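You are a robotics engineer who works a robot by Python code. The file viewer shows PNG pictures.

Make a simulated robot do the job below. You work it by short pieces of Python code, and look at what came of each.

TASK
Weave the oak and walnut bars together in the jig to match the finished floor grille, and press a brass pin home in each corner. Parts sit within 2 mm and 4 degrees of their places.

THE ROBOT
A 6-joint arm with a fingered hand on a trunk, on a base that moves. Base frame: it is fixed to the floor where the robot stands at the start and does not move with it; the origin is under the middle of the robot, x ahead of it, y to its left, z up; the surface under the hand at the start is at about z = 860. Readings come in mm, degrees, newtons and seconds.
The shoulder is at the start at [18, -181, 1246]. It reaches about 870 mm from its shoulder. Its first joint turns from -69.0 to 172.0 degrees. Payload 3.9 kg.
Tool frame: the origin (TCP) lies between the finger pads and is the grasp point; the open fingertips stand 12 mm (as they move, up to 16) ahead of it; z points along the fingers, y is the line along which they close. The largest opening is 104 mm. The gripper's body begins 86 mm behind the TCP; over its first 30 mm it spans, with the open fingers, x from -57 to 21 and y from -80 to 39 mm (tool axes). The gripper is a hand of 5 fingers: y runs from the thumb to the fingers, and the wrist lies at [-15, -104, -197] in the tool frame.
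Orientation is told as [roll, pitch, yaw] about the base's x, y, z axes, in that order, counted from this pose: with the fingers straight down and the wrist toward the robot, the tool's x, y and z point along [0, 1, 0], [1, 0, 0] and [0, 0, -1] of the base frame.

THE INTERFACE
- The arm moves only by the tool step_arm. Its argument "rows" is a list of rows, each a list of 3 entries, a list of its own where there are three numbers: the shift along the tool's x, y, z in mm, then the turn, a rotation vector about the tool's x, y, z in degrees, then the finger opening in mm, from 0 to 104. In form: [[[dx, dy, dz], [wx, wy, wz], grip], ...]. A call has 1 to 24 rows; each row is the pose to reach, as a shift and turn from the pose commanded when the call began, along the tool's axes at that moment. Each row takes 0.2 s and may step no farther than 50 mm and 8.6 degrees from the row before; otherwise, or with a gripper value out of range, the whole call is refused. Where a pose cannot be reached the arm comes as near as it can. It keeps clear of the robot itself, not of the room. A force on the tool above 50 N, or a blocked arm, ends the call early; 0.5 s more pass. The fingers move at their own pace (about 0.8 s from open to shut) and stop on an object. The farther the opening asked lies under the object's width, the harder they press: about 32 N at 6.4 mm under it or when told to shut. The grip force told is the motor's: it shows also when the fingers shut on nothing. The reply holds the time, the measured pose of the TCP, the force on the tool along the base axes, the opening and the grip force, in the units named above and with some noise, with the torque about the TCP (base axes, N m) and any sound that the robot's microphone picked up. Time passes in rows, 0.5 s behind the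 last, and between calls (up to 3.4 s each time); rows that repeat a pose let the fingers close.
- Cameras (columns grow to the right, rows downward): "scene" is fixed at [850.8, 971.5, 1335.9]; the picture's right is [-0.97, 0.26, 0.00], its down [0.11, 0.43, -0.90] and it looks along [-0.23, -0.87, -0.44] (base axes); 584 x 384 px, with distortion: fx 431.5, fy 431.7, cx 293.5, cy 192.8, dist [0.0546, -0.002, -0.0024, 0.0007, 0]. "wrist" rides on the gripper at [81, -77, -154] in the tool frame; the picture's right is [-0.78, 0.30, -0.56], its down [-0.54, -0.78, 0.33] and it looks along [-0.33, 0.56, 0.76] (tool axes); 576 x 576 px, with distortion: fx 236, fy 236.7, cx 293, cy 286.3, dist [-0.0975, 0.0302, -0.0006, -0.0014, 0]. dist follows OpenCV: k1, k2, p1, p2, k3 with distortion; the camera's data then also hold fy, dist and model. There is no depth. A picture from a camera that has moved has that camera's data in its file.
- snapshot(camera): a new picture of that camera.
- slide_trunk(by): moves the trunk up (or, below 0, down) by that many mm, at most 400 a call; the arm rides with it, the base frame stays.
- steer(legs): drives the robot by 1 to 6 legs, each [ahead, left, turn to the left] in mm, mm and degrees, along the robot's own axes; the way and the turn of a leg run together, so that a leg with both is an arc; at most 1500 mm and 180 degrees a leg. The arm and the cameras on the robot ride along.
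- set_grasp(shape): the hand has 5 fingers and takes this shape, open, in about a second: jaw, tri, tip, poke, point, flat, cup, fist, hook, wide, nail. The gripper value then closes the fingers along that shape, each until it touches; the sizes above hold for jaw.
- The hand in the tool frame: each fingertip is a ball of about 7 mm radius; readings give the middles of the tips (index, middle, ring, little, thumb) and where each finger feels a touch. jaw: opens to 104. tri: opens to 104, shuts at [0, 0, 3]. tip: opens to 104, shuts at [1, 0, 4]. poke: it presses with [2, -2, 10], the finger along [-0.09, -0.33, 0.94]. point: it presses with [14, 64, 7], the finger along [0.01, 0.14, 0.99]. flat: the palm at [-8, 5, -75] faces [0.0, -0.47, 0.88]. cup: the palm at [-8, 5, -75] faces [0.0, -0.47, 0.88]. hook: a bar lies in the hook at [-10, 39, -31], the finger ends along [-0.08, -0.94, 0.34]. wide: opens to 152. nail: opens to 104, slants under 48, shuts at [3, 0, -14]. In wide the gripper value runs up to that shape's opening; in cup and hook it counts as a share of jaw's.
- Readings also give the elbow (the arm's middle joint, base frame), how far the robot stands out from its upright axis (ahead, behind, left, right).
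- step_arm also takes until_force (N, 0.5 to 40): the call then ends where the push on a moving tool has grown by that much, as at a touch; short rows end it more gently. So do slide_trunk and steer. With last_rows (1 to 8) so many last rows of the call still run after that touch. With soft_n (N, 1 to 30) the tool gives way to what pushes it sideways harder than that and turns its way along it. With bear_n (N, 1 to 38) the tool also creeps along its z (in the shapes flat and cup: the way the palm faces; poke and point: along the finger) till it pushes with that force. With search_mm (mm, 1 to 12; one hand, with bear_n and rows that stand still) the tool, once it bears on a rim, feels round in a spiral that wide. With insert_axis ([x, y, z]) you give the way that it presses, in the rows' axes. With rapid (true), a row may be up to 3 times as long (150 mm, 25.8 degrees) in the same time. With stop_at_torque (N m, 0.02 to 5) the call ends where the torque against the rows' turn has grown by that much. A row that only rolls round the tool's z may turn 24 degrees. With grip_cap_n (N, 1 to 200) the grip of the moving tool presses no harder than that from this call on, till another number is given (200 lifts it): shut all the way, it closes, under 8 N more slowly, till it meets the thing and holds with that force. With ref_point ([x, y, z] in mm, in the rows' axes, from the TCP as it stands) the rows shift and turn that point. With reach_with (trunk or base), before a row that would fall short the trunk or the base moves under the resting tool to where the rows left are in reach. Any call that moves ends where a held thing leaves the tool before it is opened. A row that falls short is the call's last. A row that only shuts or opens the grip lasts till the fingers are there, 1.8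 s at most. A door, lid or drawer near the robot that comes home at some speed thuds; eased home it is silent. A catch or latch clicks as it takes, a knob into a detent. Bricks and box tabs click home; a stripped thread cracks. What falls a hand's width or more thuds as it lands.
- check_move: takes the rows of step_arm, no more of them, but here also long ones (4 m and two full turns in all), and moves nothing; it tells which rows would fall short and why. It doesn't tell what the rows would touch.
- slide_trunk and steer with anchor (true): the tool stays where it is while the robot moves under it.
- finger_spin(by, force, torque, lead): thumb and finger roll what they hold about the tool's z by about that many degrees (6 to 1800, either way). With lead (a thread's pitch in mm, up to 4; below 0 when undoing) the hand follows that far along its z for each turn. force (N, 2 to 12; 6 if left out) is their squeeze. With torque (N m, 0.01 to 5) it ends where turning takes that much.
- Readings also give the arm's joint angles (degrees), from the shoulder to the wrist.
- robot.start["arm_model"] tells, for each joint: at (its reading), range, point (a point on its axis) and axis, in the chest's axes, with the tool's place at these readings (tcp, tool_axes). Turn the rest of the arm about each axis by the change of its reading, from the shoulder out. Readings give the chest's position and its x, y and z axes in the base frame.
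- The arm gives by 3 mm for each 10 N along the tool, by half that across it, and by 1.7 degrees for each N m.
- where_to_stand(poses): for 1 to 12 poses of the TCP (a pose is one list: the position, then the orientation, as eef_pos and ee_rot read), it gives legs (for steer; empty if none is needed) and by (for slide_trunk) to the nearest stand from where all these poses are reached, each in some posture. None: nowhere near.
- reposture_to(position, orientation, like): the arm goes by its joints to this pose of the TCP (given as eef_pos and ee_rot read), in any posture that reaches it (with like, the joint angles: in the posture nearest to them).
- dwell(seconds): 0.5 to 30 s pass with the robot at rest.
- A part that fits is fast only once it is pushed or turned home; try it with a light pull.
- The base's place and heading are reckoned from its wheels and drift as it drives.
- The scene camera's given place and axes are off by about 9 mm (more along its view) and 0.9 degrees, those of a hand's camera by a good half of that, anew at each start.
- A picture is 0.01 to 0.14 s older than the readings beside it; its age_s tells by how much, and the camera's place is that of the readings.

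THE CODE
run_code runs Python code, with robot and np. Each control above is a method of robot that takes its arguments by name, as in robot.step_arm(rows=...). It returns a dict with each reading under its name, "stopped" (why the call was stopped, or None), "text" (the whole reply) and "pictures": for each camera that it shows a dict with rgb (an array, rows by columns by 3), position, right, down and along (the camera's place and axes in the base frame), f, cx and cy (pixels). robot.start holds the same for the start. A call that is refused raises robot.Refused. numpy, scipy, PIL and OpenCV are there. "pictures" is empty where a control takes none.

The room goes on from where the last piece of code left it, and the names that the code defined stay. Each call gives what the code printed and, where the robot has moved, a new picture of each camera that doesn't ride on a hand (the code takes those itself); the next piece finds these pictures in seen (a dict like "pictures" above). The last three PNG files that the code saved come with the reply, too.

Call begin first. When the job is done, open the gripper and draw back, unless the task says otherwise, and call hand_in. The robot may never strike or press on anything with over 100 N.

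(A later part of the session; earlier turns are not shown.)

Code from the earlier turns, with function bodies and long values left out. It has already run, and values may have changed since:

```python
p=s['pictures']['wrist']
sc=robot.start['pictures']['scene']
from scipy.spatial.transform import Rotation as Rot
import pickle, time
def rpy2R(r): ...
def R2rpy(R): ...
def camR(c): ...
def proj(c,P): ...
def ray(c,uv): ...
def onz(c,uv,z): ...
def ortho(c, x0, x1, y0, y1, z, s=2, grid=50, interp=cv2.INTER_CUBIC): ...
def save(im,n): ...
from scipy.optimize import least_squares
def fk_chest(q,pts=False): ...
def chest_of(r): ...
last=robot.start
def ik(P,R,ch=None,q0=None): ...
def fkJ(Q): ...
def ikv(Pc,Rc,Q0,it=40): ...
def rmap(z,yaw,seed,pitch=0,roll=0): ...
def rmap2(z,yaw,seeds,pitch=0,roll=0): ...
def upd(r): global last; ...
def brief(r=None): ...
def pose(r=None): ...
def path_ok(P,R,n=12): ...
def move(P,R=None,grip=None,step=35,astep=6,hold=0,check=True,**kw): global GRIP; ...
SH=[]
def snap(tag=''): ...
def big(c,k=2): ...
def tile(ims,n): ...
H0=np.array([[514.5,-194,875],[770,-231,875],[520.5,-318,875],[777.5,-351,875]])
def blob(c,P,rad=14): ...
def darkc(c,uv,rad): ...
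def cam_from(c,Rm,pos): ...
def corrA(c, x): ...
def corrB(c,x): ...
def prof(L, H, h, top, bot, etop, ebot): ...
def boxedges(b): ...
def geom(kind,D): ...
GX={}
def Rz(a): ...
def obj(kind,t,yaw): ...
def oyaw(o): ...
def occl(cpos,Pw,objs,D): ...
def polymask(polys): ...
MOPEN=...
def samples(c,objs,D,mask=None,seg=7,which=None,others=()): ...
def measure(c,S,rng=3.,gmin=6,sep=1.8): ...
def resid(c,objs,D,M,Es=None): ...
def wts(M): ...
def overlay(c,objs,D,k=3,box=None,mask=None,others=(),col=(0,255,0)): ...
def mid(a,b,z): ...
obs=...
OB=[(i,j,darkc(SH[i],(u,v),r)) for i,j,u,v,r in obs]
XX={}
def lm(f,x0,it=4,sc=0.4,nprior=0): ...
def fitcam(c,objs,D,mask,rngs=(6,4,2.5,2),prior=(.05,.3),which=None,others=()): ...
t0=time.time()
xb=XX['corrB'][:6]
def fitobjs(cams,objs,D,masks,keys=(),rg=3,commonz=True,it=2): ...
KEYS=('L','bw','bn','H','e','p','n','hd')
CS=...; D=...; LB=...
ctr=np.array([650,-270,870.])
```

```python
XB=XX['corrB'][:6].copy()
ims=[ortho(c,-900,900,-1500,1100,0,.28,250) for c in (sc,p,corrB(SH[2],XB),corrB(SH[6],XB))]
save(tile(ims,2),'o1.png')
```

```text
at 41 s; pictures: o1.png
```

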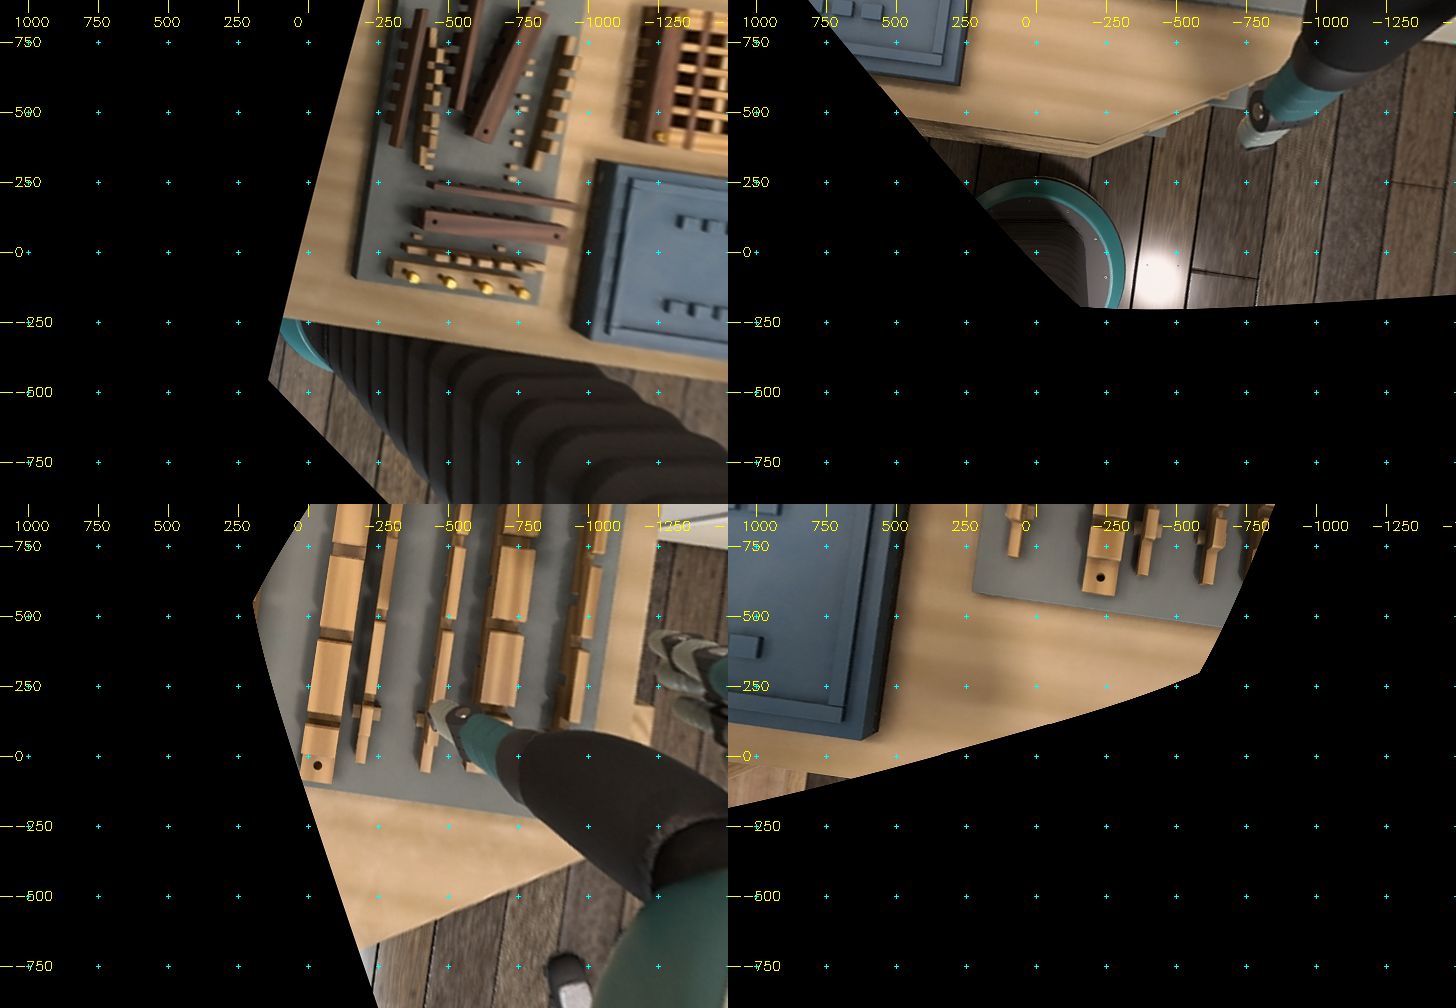

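```python
move([540,-300,1040],0)
r=upd(robot.steer(legs=[[0,0,38]]));print(r['text'])
c=snap('jig');im1=c['rgb']
move([520,120,1040],80);c=snap('left');print(c['q'])
save(np.hstack([im1,c['rgb']]),'w.png')
save(ortho(corrB(c,XB),-900,900,-500,1900,0,.5,250),'o1.png')
```

```text
time_s: 44.3
eef_pos: [606.7, 101.9, 1044.0]
ee_rot: [0.0, 0.0, 38.6]
force: [-0.2, 0.6, -0.8]
moment: [-0.02, 0.03, -0.03]
grip_width: 103.6
finger_force: 0.1
shape: jaw
fingertips: [[5.4, 58.5, 2.6], [-11.9, 58.8, 3.8], [-28.1, 58.4, -0.5], [-43.4, 57.1, -19.4], [-1.0, -59.3, 2.4]]
joint angles: [26.2, 13.6, 0.0, 104.1, 13.3, -92.8, 3.1]
elbow: [300.3, -92.2, 1067.0]
trunk travel left (down, up): [-446.0, 11.0]
robot x, y, heading: [0.8, -0.5, 38.4]
stands out: [615.0, 313.0, 295.0, 360.0]
chest position: [-20.0, -19.3, 1342.9]
chest axes: [[0.783, 0.6221, -0.002], [-0.6221, 0.783, 0.0024], [0.0031, -0.0006, 1.0]]
[21.7, 17.1, 0.0, 114.1, 41.0, -101.2, -22.7]
at 47 s; pictures: scene, w.png, o1.png
```

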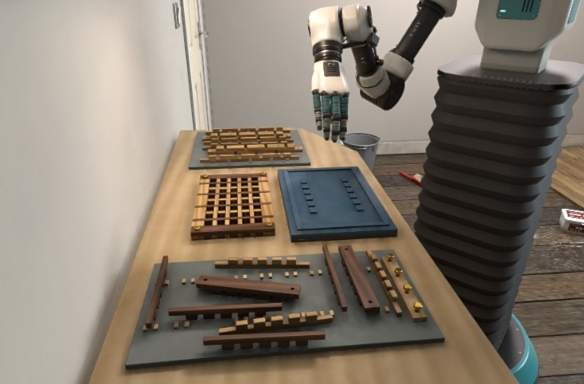

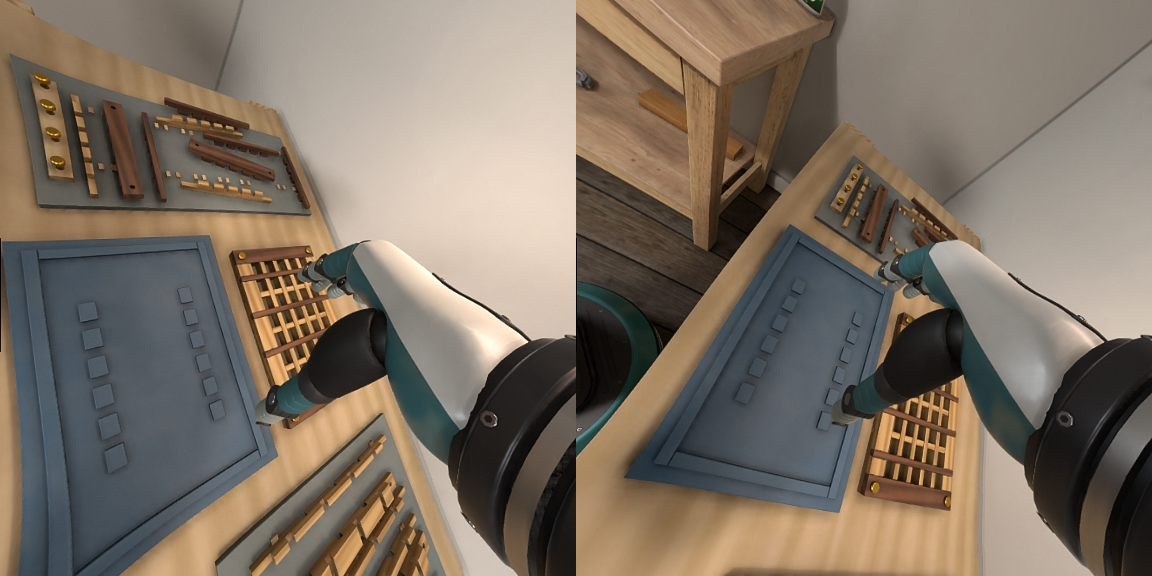

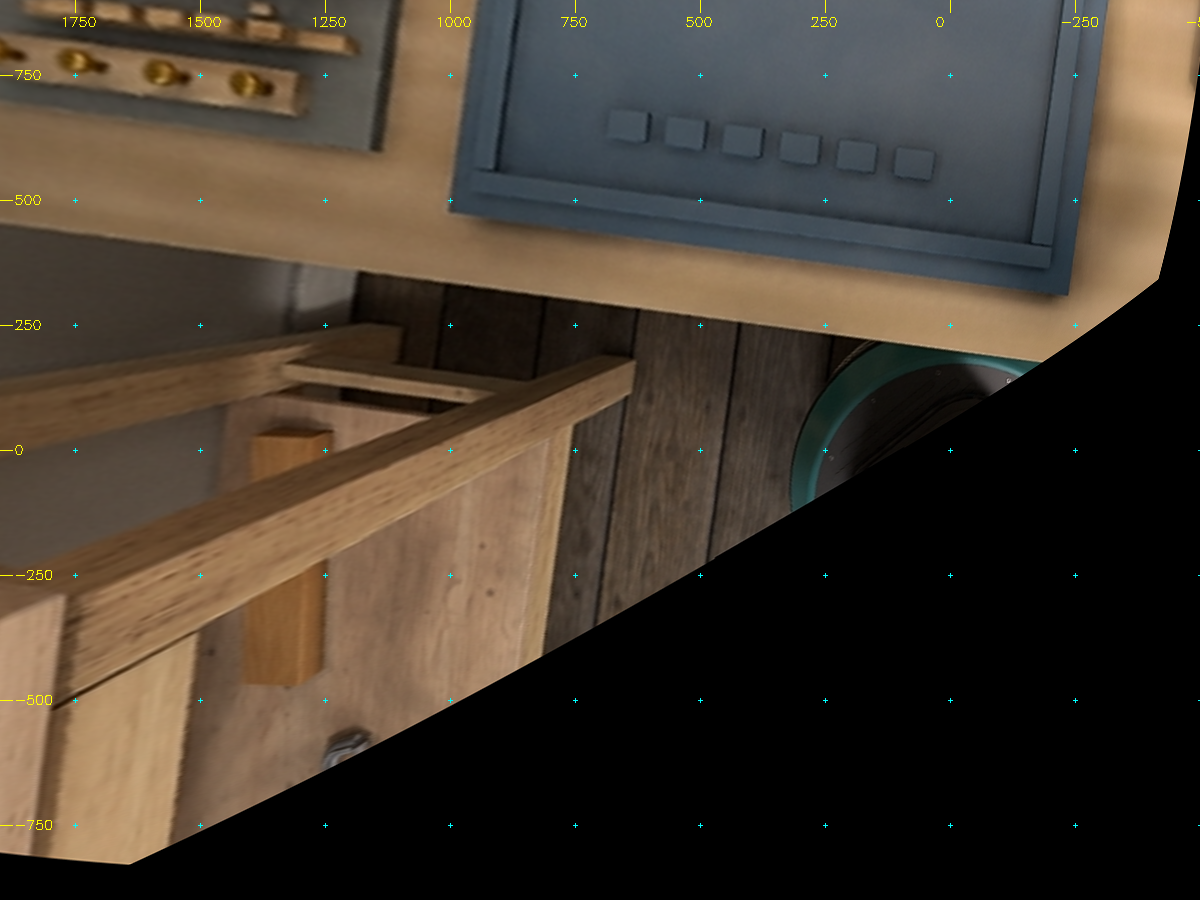

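```python
views=[([600,50,950],-8),([590,130,950],-8),([600,200,950],82),([560,130,945],82),([690,100,960],20),([700,160,960],45),([560,60,945],-35)]
ims=[];J0=len(SH)
for P,y in views:
    try:
        move(P,y);c=snap('jig');print(c['i'],P,y,c['P'],R2rpy(c['R']),c['q'],last['elbow'])
        ims.append(c['rgb'])
    except RuntimeError as e: print(P,y,e)
save(tile(ims[:6],3),'w.png')
save(ortho(corrB(SH[J0+1],XB),390,670,-60,310,875,4),'o1.png')
```

```text
13 [600, 50, 950] -8 [601.   50.9 946.2] [ 0.1  0.2 -7.9] [17.0, 5.1, 0.0, 94.5, -20.9, -84.7, 43.0] [236.9, -78.2, 1035.8]
14 [590, 130, 950] -8 [590.7 132.3 949.2] [ 0.  -0.2 -7.9] [23.9, -6.1, 0.0, 84.4, -32.5, -81.8, 44.5] [228.8, -8.1, 1053.3]
15 [600, 200, 950] 82 [597.1 197.6 951.2] [ 0.   0.1 82.1] [35.4, 8.0, 0.0, 76.0, 32.5, -84.4, -42.0] [319.7, -40.3, 1094.6]
16 [560, 130, 945] 82 [560.4 128.9 947.7] [ 0.   0.1 82.1] [22.0, 15.5, 0.0, 94.8, 39.8, -87.7, -37.0] [290.2, -114.1, 1058.6]
17 [690, 100, 960] 20 [689.8 101.8 959.2] [ 0.3 -0.2 19.7] [31.9, 11.4, 0.0, 75.5, 0.4, -71.6, 15.9] [314.5, -63.4, 1082.8]
18 [700, 160, 960] 45 [700.4 160.7 960. ] [-0.1  0.4 45. ] [42.0, 10.4, 0.0, 62.3, 15.2, -68.5, -12.1] [346.2, -34.6, 1122.5]
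19 [560, 60, 945] -35 [560.5  58.9 943.8] [  0.3   0.1 -34.8] [18.8, -4.3, 0.0, 89.8, -39.7, -94.9, 65.9] [210.2, -32.6, 1040.7]
at 67 s; pictures: scene, w.png, o1.png
```

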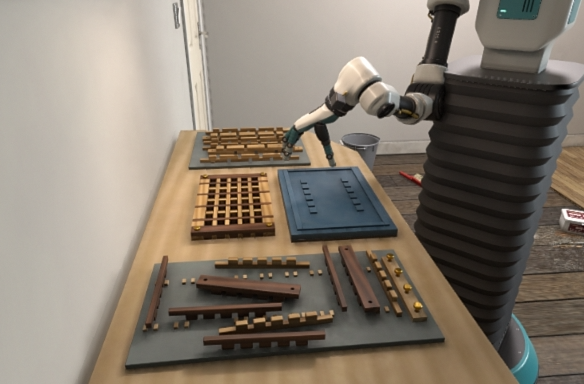

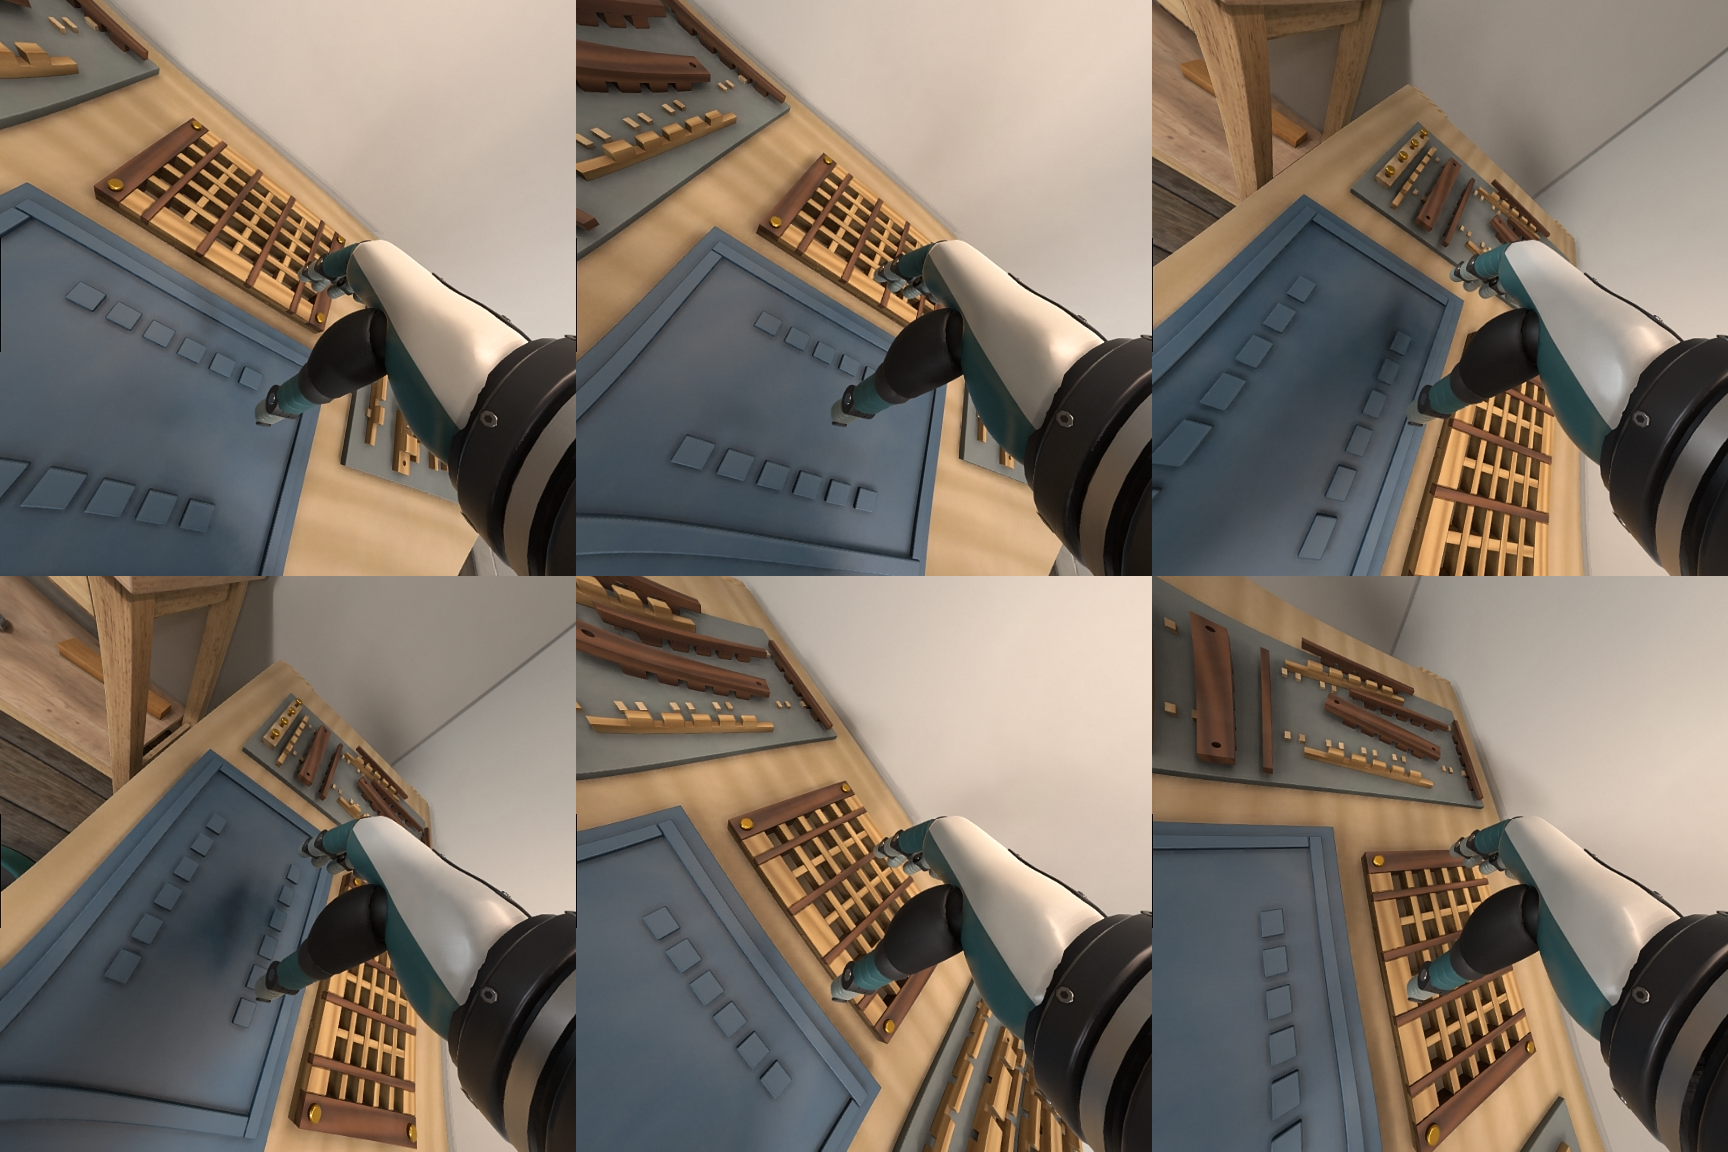

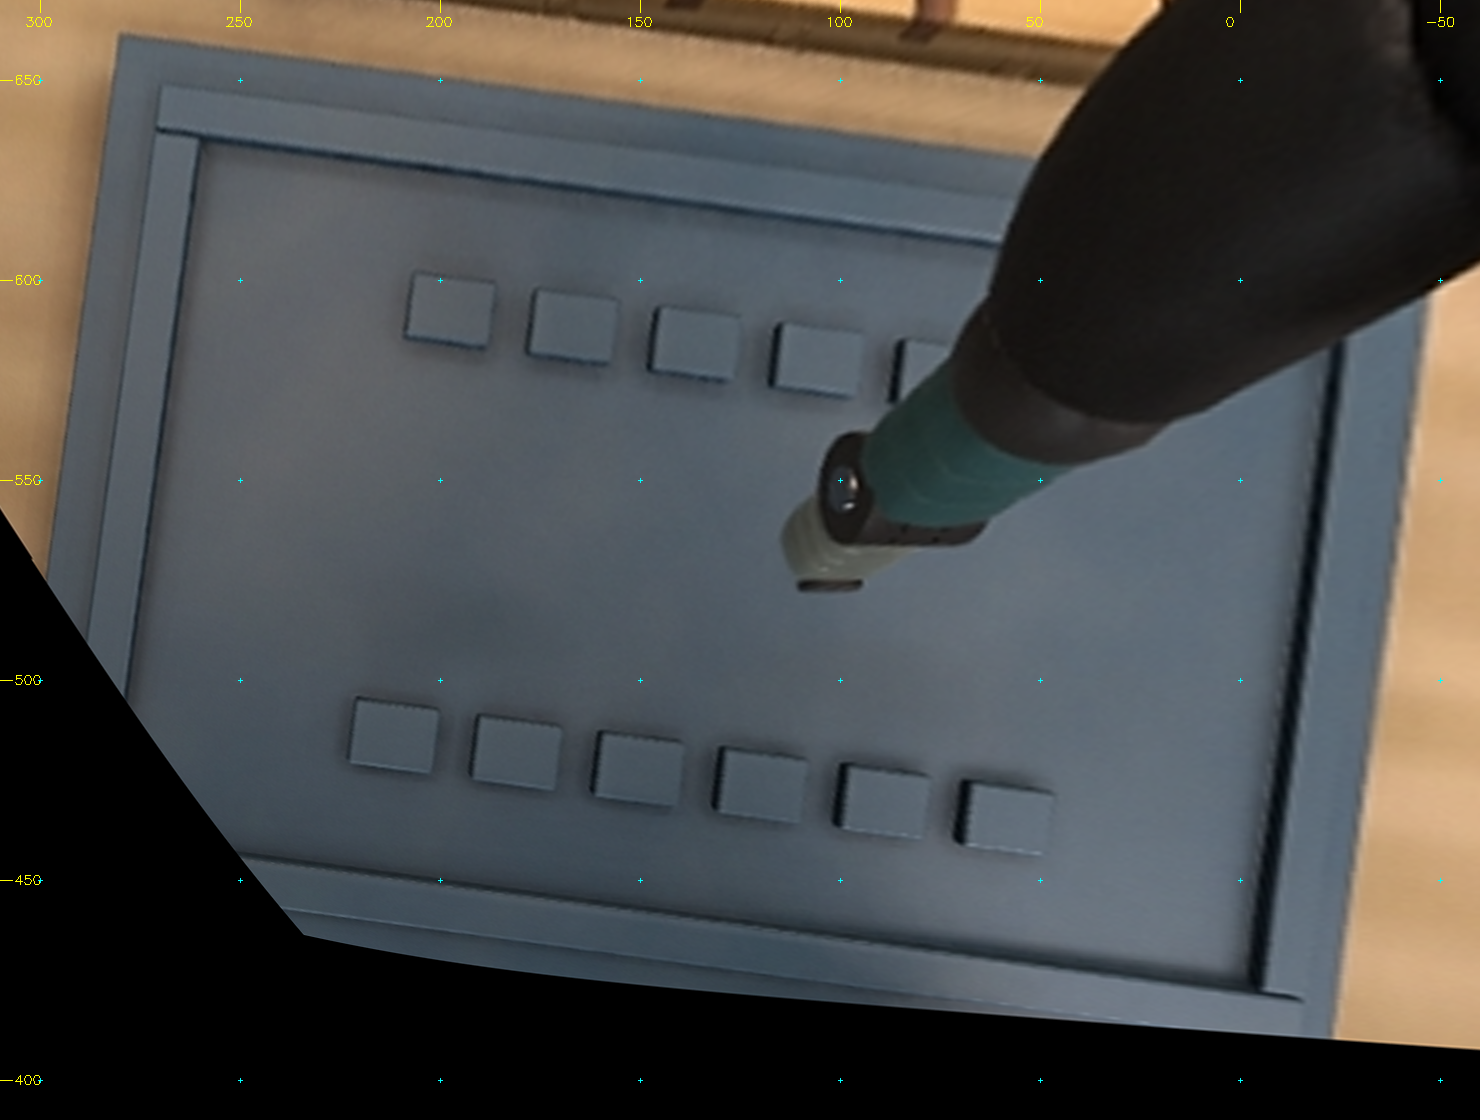

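```python
D.update(S=178.,q=27.6,JL=324.,JW=223.,Jh=12.,RL=283.,RW=181.,Rw=10.,Rh=4.,Rh2=4.,tl=20.5,tw=18.,th=3.,tv=53.5,tp=30.)
def box12(b,bottom=True):
    x0,x1,y0,y1,z0,z1=b;c=[(x0,y0),(x1,y0),(x1,y1),(x0,y1)]
    return [[c[i]+(z,),c[(i+1)%4]+(z,)] for i in range(4) for z in ((z1,z0) if bottom else (z1,))]
def gjig(D):
    B=[(-D['JL']/2,D['JL']/2,-D['JW']/2,D['JW']/2,-D['Jh'],0)]
    a,b,w=D['RL']/2,D['RW']/2,D['Rw']
    B+=[(-a-w,a+w,b,b+w,0,D['Rh']),(-a-w,a+w,-b-w,-b,0,D['Rh']),(a,a+w,-b,b,0,D['Rh2']),(-a-w,-a,-b,b,0,D['Rh2'])]
    for s in(-1,1):
        for k in np.arange(-2.5,3): B.append((k*D['tp']-D['tl']/2,k*D['tp']+D['tl']/2,s*D['tv']-D['tw']/2,s*D['tv']+D['tw']/2,0,D['th']))
    return np.array(sum([box12(b) for b in B],[])),np.array(B)
GX['jig']=gjig
def places(D):
    Pl={}
    for i,k in enumerate((-2,0,2)): Pl['O%d'%i]=('On',(k*D['p'],0,0),90)
    for i,k in enumerate((-1.5,-.5,.5,1.5)): Pl['Ln%d'%i]=('Ln',(0,k*D['q'],0),0)
    for i,k in enumerate((-1,1)): Pl['Lw%d'%i]=('Lw',(0,k*(D['S']-D['bw'])/2,0),0)
    for i,k in enumerate((-3,-1,1,3)): Pl['Wn%d'%i]=('Wn',(k*D['p'],0,0),90)
    for i,k in enumerate((-1,1)): Pl['Ww%d'%i]=('Ww',(k*(D['L']-D['bw'])/2,0,0),90)
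    return Pl
def ggrille(D):
    Es=[];Bs=[]
    for n,(kind,t,y) in places(D).items():
        E,B=geom(kind,D);Es.append(E@Rz(y).T+t)
        if y: B=B[:,[2,3,0,1,4,5]]
        Bs.append(B+np.repeat(t,2))
    E=np.concatenate(Es)
    return E,np.concatenate(Bs)
GX['grille']=ggrille
JIG=obj('jig',(527,128,872),82.3);GR=obj('grille',(762,101,860),82.3)
c=corrB(SH[17],XB)
save(ortho(c,640,880,-70,280,880,4),'o1.png')
save(overlay(corrB(SH[13],XB),[JIG,GR],D,3,(0,90,400,576),MOPEN),'w.png')
```

```text
at 67 s; pictures: o1.png, w.png
```

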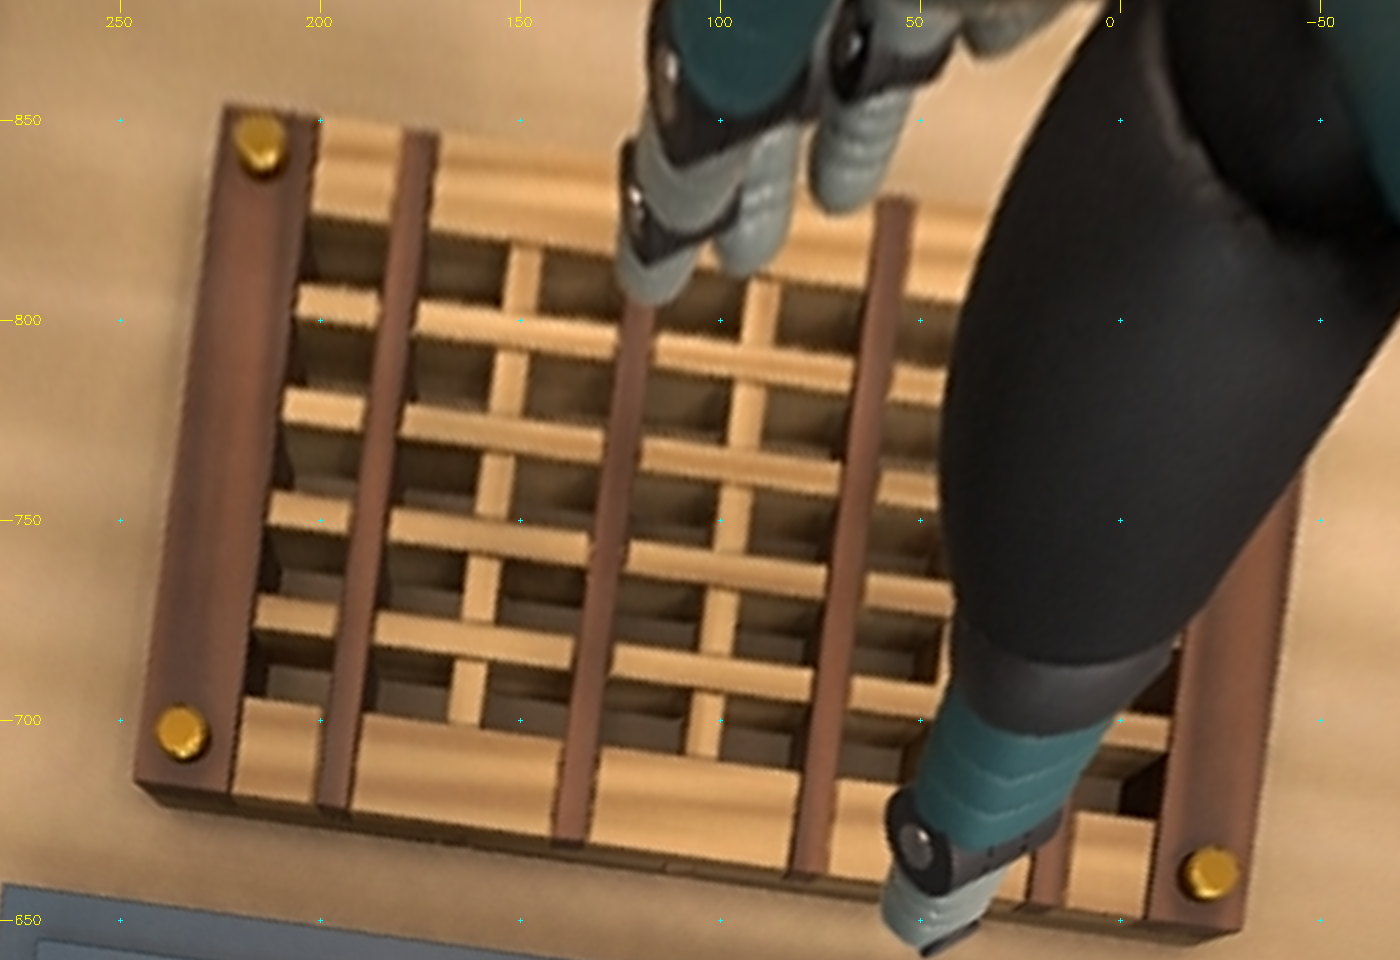

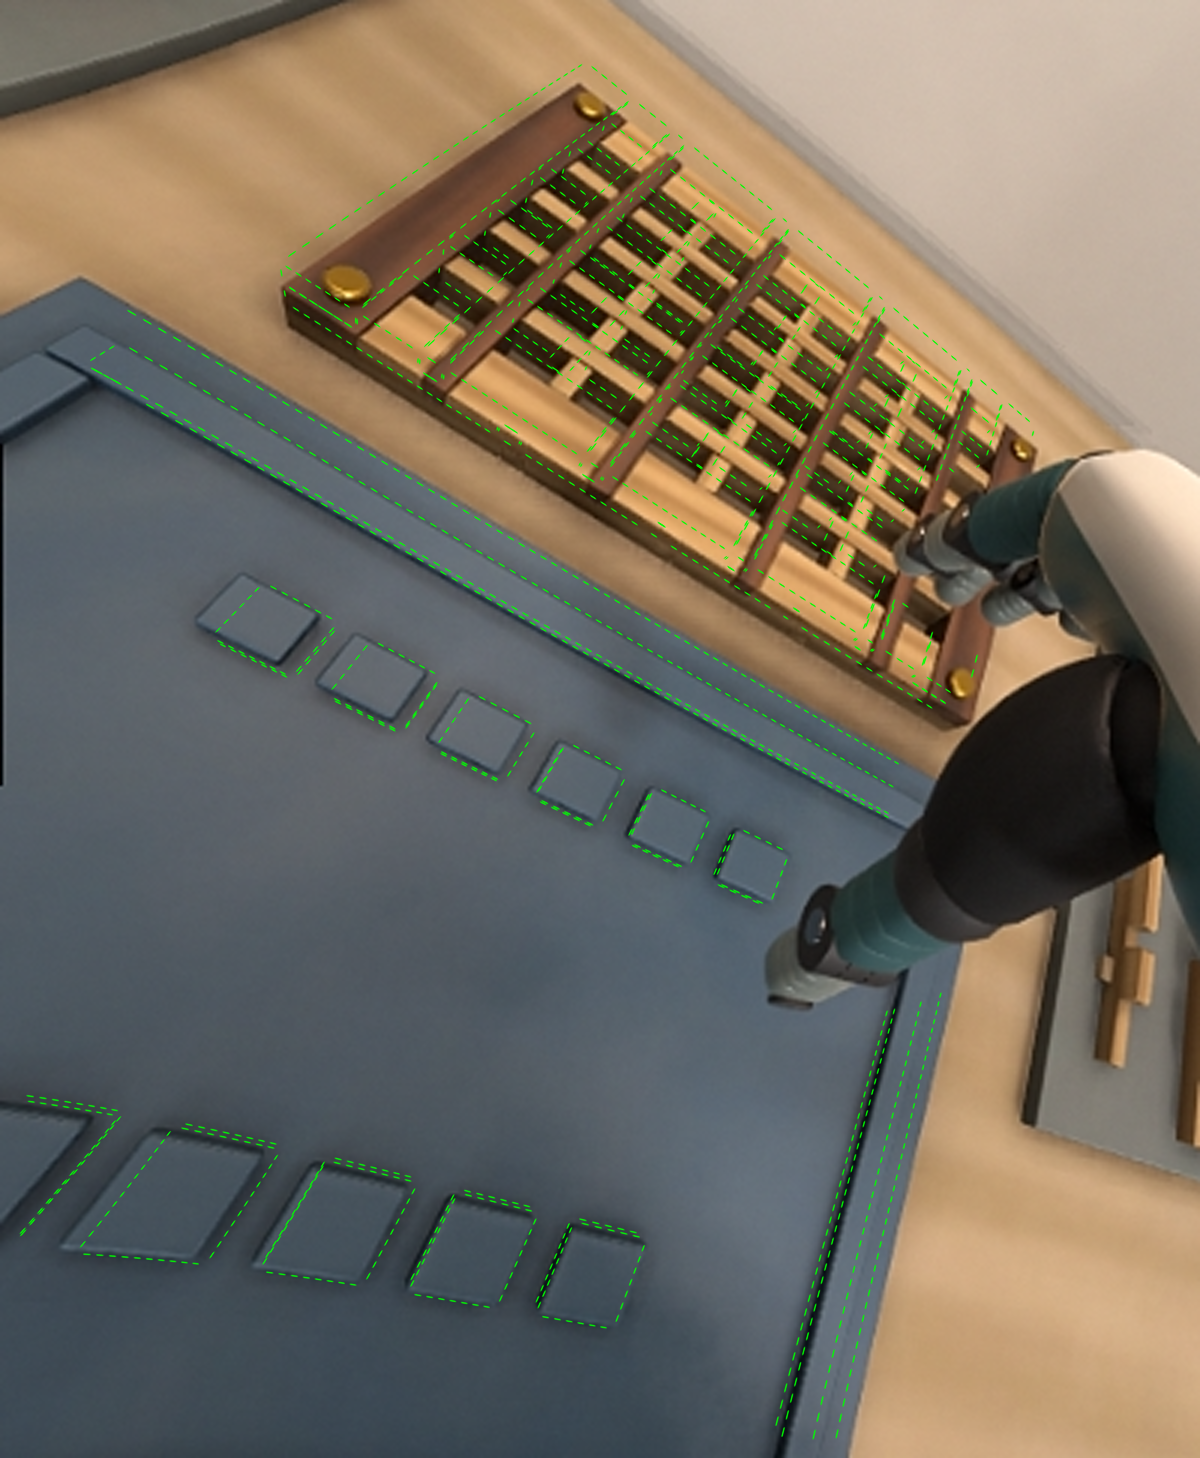

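```python
def splitE(E,n):
    f=np.linspace(0,1,n+1);return np.concatenate([np.stack([E[:,0]+(E[:,1]-E[:,0])*f[i],E[:,0]+(E[:,1]-E[:,0])*f[i+1]],1) for i in range(n)])
def gjig(D):
    B=[(-D['JL']/2,D['JL']/2,-D['JW']/2,D['JW']/2,-D['Jh'],0)]
    a,b,w=D['RL']/2,D['RW']/2,D['Rw']
    B+=[(-a-w,a+w,b,b+w,0,D['Rh']),(-a-w,a+w,-b-w,-b,0,D['Rh']),(a,a+w,-b,b,0,D['Rh2']),(-a-w,-a,-b,b,0,D['Rh2'])]
    for s in(-1,1):
        for k in np.arange(-2.5,3): B.append((k*D['tp']-D['tl']/2,k*D['tp']+D['tl']/2,s*D['tv']-D['tw']/2,s*D['tv']+D['tw']/2,0,D['th']))
    return np.concatenate([splitE(np.array(sum([box12(b) for b in B[:5]],[])),5),np.array(sum([box12(b) for b in B[5:]],[]))]),np.array(B)
GX['jig']=gjig
_gc={}
_geom0=geom
def geom(kind,D):
    key=(kind,tuple(D.values()))
    if key not in _gc:
        if len(_gc)>400: _gc.clear()
        _gc[key]=_geom0(kind,D)
    return _gc[key]
k=.975
D.update(S=170.,q=26.,JL=324*k,JW=223*k,Jh=18.,RL=283*k+4,RW=181*k-3,tv=52.,tp=30.,tl=20.5,tw=17.)
JIG=obj('jig',(526,130,878),82.3);GR=obj('grille',(750.5,97,861),82.3)
VI=list(range(11,20));CJ=[corrB(SH[i],XB) for i in VI]
def fitobjs(cams,objs,D,masks,keys=(),rg=3,zmode='common',it=2,gmin=6):
    Ms=[measure(c,samples(c,objs,D,m),rg,gmin) for c,m in zip(cams,masks)];no=len(objs)
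    nz=no if zmode=='free' else 1
    def un(x):
        os_=[dict(o,t=o['t']+np.r_[x[3*i:3*i+2],{'common':x[3*no],'fixed':0,'free':x[3*no+min(i,nz-1)]}[zmode]],R=Rz(x[3*i+2])@o['R']) for i,o in enumerate(objs)]
        d=dict(D);d.update({k:float(D[k]+x[3*no+nz+j]) for j,k in enumerate(keys)});return os_,d
    def f(x):
        os_,d=un(x)
        return np.concatenate([resid(c,os_,d,M)*wts(M) for c,M in zip(cams,Ms)]+[x*.01])
    n=3*no+nz+len(keys)
    x,r,A=lm(f,np.zeros(n),it,max(.3,rg/5),n)
    return un(x)+(np.median(np.abs(r[:-n])),)
t0=time.time()
OS=[JIG,GR];JK=('JL','JW','Jh','RL','RW','Rw','Rh','Rh2','tl','tw','th','tv','tp')
for rg,ks in ((6,()),(5,('JL','JW','RL','RW','tv')),(4,('JL','JW','Jh','RL','RW','tv','S','q'))):
    OS,D,e=fitobjs(CJ,OS,D,[MOPEN]*9,ks,rg,'free');print(e,{k:round(v,2) for k,v in D.items()},[(o['t'],oyaw(o)) for o in OS])
for k in range(3):
    res=[fitcam(c,OS,D,MOPEN,(3,2)) for c in CJ];CJ=[r[0] for r in res];print([(round(float(r[2]),2),r[3]) for r in res])
    OS,D,e=fitobjs(CJ,OS,D,[MOPEN]*9,JK+('S','q'),2.5,'free');print(e,{k:round(float(v),2) for k,v in D.items()},[(o['t'],oyaw(o)) for o in OS])
print(time.time()-t0)
save(overlay(CJ[2],OS,D,3,(0,90,400,576),MOPEN),'w.png')
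```

```text
0.6090212856564337 {'L': np.float64(279.64), 'bw': np.float64(24.13), 'bn': np.float64(7.87), 'H': np.float64(18.97), 'e': np.float64(24.63), 'p': np.float64(29.91), 'n': np.float64(9.1), 'S': 170.0, 'q': 26.0, 'hd': np.float64(0.5), 'JL': 315.9, 'JW': 217.42, 'Jh': 18.0, 'RL': 279.93, 'RW': 173.47, 'Rw': 10.0, 'Rh': 4.0, 'Rh2': 4.0, 'tl': 20.5, 'tw': 17.0, 'th': 3.0, 'tv': 52.0, 'tp': 30.0} [(array([527.92, 130.22, 880.39]), np.float64(82.30379961775687)), (array([750.27,  96.37, 859.98]), np.float64(82.32415215823129))]
0.4036344012014892 {'L': np.float64(279.64), 'bw': np.float64(24.13), 'bn': np.float64(7.87), 'H': np.float64(18.97), 'e': np.float64(24.63), 'p': np.float64(29.91), 'n': np.float64(9.1), 'S': 170.0, 'q': 26.0, 'hd': np.float64(0.5), 'JL': 328.73, 'JW': 219.59, 'Jh': 18.0, 'RL': 283.0, 'RW': 172.68, 'Rw': 10.0, 'Rh': 4.0, 'Rh2': 4.0, 'tl': 20.5, 'tw': 17.0, 'th': 3.0, 'tv': 51.38, 'tp': 30.0} [(array([527.92, 130.49, 879.3 ]), np.float64(82.29697663438432)), (array([750.27,  96.36, 859.91]), np.float64(82.3189485201539))]
0.35751623706835434 {'L': np.float64(279.64), 'bw': np.float64(24.13), 'bn': np.float64(7.87), 'H': np.float64(18.97), 'e': np.float64(24.63), 'p': np.float64(29.91), 'n': np.float64(9.1), 'S': 169.39, 'q': 25.88, 'hd': np.float64(0.5), 'JL': 330.34, 'JW': 219.97, 'Jh': 18.0, 'RL': 283.37, 'RW': 172.86, 'Rw': 10.0, 'Rh': 4.0, 'Rh2': 4.0, 'tl': 20.5, 'tw': 17.0, 'th': 3.0, 'tv': 51.28, 'tp': 30.0} [(array([527.94, 130.48, 878.89]), np.float64(82.28936045351749)), (array([749.99,  96.4 , 860.12]), np.float64(82.32315000229688))]
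[(0.15, 481), (0.13, 441), (0.13, 636), (0.18, 575), (0.14, 639), (0.16, 616), (0.14, 603), (0.16, 656), (0.15, 855)]
0.13713575285517626 {'L': 279.64, 'bw': 24.13, 'bn': 7.87, 'H': 18.97, 'e': 24.63, 'p': 29.91, 'n': 9.1, 'S': 169.36, 'q': 25.9, 'hd': 0.5, 'JL': 330.1, 'JW': 219.94, 'Jh': 18.0, 'RL': 282.71, 'RW': 172.74, 'Rw': 10.28, 'Rh': 3.78, 'Rh2': 4.22, 'tl': 19.67, 'tw': 16.69, 'th': 4.16, 'tv': 51.19, 'tp': 30.03} [(array([527.92, 130.46, 879.04]), np.float64(82.30445978958917)), (array([749.99,  96.42, 860.1 ]), np.float64(82.31050618202629))]
[(0.12, 478), (0.12, 436), (0.14, 660), (0.17, 588), (0.11, 630), (0.14, 624), (0.11, 593), (0.11, 667), (0.15, 855)]
0.12954731054420737 {'L': 279.64, 'bw': 24.13, 'bn': 7.87, 'H': 18.97, 'e': 24.63, 'p': 29.91, 'n': 9.1, 'S': 169.28, 'q': 25.88, 'hd': 0.5, 'JL': 329.94, 'JW': 219.87, 'Jh': 18.0, 'RL': 282.36, 'RW': 172.5, 'Rw': 10.4, 'Rh': 3.85, 'Rh2': 4.25, 'tl': 19.71, 'tw': 16.46, 'th': 4.2, 'tv': 51.28, 'tp': 29.98} [(array([527.92, 130.44, 879.17]), np.float64(82.30710904517215)), (array([749.99,  96.41, 860.07]), np.float64(82.31379382397725))]
[(0.14, 479), (0.12, 435), (0.12, 666), (0.16, 589), (0.11, 634), (0.14, 632), (0.12, 589), (0.1, 666), (0.15, 871)]
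0.1297700452381063 {'L': 279.64, 'bw': 24.13, 'bn': 7.87, 'H': 18.97, 'e': 24.63, 'p': 29.91, 'n': 9.1, 'S': 169.25, 'q': 25.88, 'hd': 0.5, 'JL': 329.76, 'JW': 219.77, 'Jh': 18.0, 'RL': 282.13, 'RW': 172.36, 'Rw': 10.45, 'Rh': 3.89, 'Rh2': 4.23, 'tl': 19.72, 'tw': 16.42, 'th': 4.12, 'tv': 51.33, 'tp': 29.97} [(array([527.91, 130.43, 879.29]), np.float64(82.30843414216133)), (array([750.  ,  96.41, 860.06]), np.float64(82.31171748429232))]
25.9781277179718
at 67 s; pictures: w.png
```

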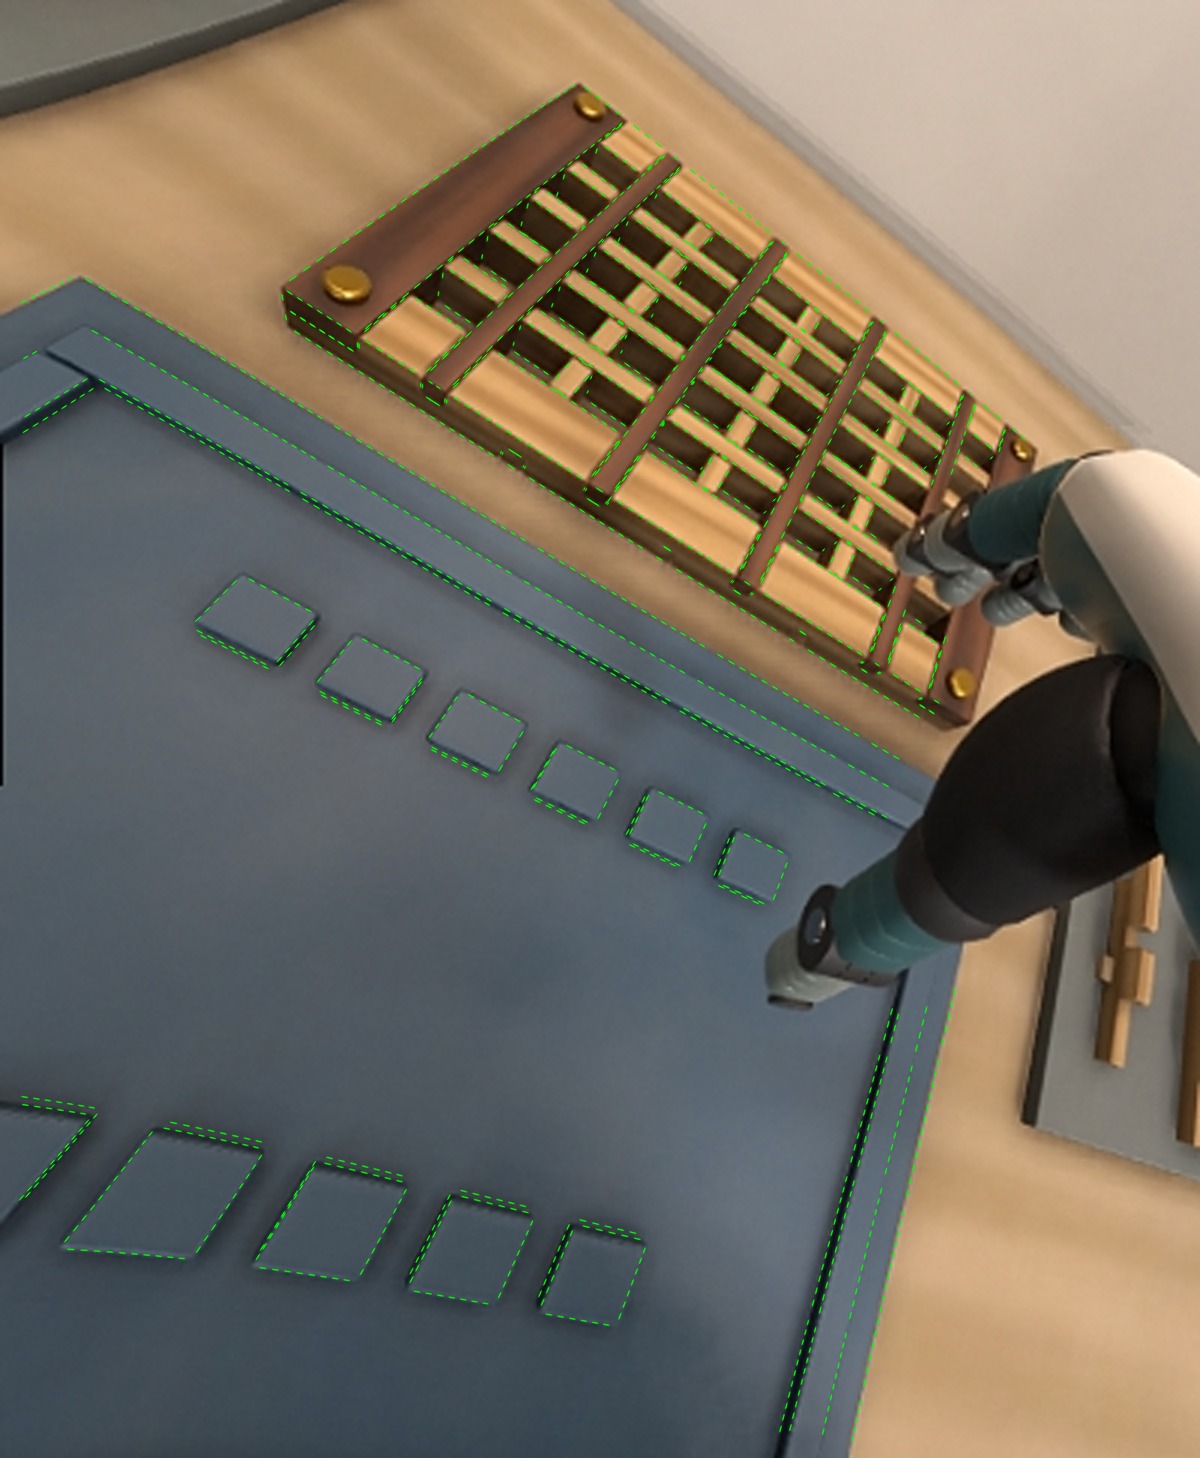

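```python
JIG,GR=OS
def drive(x,y,h):
    bx,by,bh=last['robot x, y, heading']
    d=Rz(-bh)@np.array([x-bx,y-by,0]);legs=[]
    if np.hypot(d[0],d[1])>3: legs.append([float(d[0]),float(d[1]),0])
    if abs(h-bh)>.7: legs.append([0,0,float(h-bh)])
    if not legs: return
    r=upd(robot.steer(legs=legs));print('base',r['robot x, y, heading'],r['stopped'],r['stands out'])
    return r
move([560,100,1020],30)
drive(27,200,45)
views=[([600,400,960],82),([620,440,955],-8),([700,420,960],30),([640,500,965],60),([740,400,980],[0,-15,30]),([720,480,990],[0,-10,60])]
ims=[];J1=len(SH)
for P,y in views:
    try:
        move(P,y);c=snap('tray');print(c['i'],P,y,c['P'],R2rpy(c['R']),c['q'],last['elbow'])
        ims.append(c['rgb'])
    except RuntimeError as e: print(P,y,e)
save(tile(ims[:6],3),'w.png')
save(ortho(corrB(SH[J1+2],XB),460,940,240,600,877,3),'o1.png')
```

```text
base [24.8, 195.6, 45.7] None [575.0, 309.0, 285.0, 337.0]
20 [600, 400, 960] 82 [600.7 400.6 960.2] [ 0.3 -0.3 82. ] [26.6, 16.2, 0.0, 89.4, 37.3, -85.0, -32.5] [345.2, 130.9, 1070.6]
21 [620, 440, 955] -8 [620.5 440.2 954.5] [-0.4 -0.5 -8.1] [33.6, -7.0, 0.0, 68.5, -37.0, -80.8, 55.1] [272.5, 253.1, 1084.7]
22 [700, 420, 960] 30 [700.1 418.3 958.9] [-0.1  0.2 30. ] [37.0, 8.4, 0.0, 67.8, -1.1, -68.9, 12.7] [350.9, 200.0, 1099.2]
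23 [640, 500, 965] 60 [639.6 503.  964. ] [ 0.2 -0.2 60. ] [41.0, 2.6, 0.0, 66.0, 12.0, -71.2, -15.7] [338.4, 238.4, 1115.4]
24 [740, 400, 980] [0, -15, 30] [737.7 398.6 981.6] [  0.2 -14.8  30.2] [30.9, 12.9, 0.0, 74.5, 0.1, -54.9, 14.0] [345.7, 159.7, 1079.8]
25 [720, 480, 990] [0, -10, 60] [722.8 479.9 989.6] [ -0.4 -10.2  59.8] [45.5, 11.6, 0.0, 58.9, 25.1, -60.3, -22.9] [384.7, 209.3, 1139.1]
at 88 s; pictures: scene, w.png, o1.png
```

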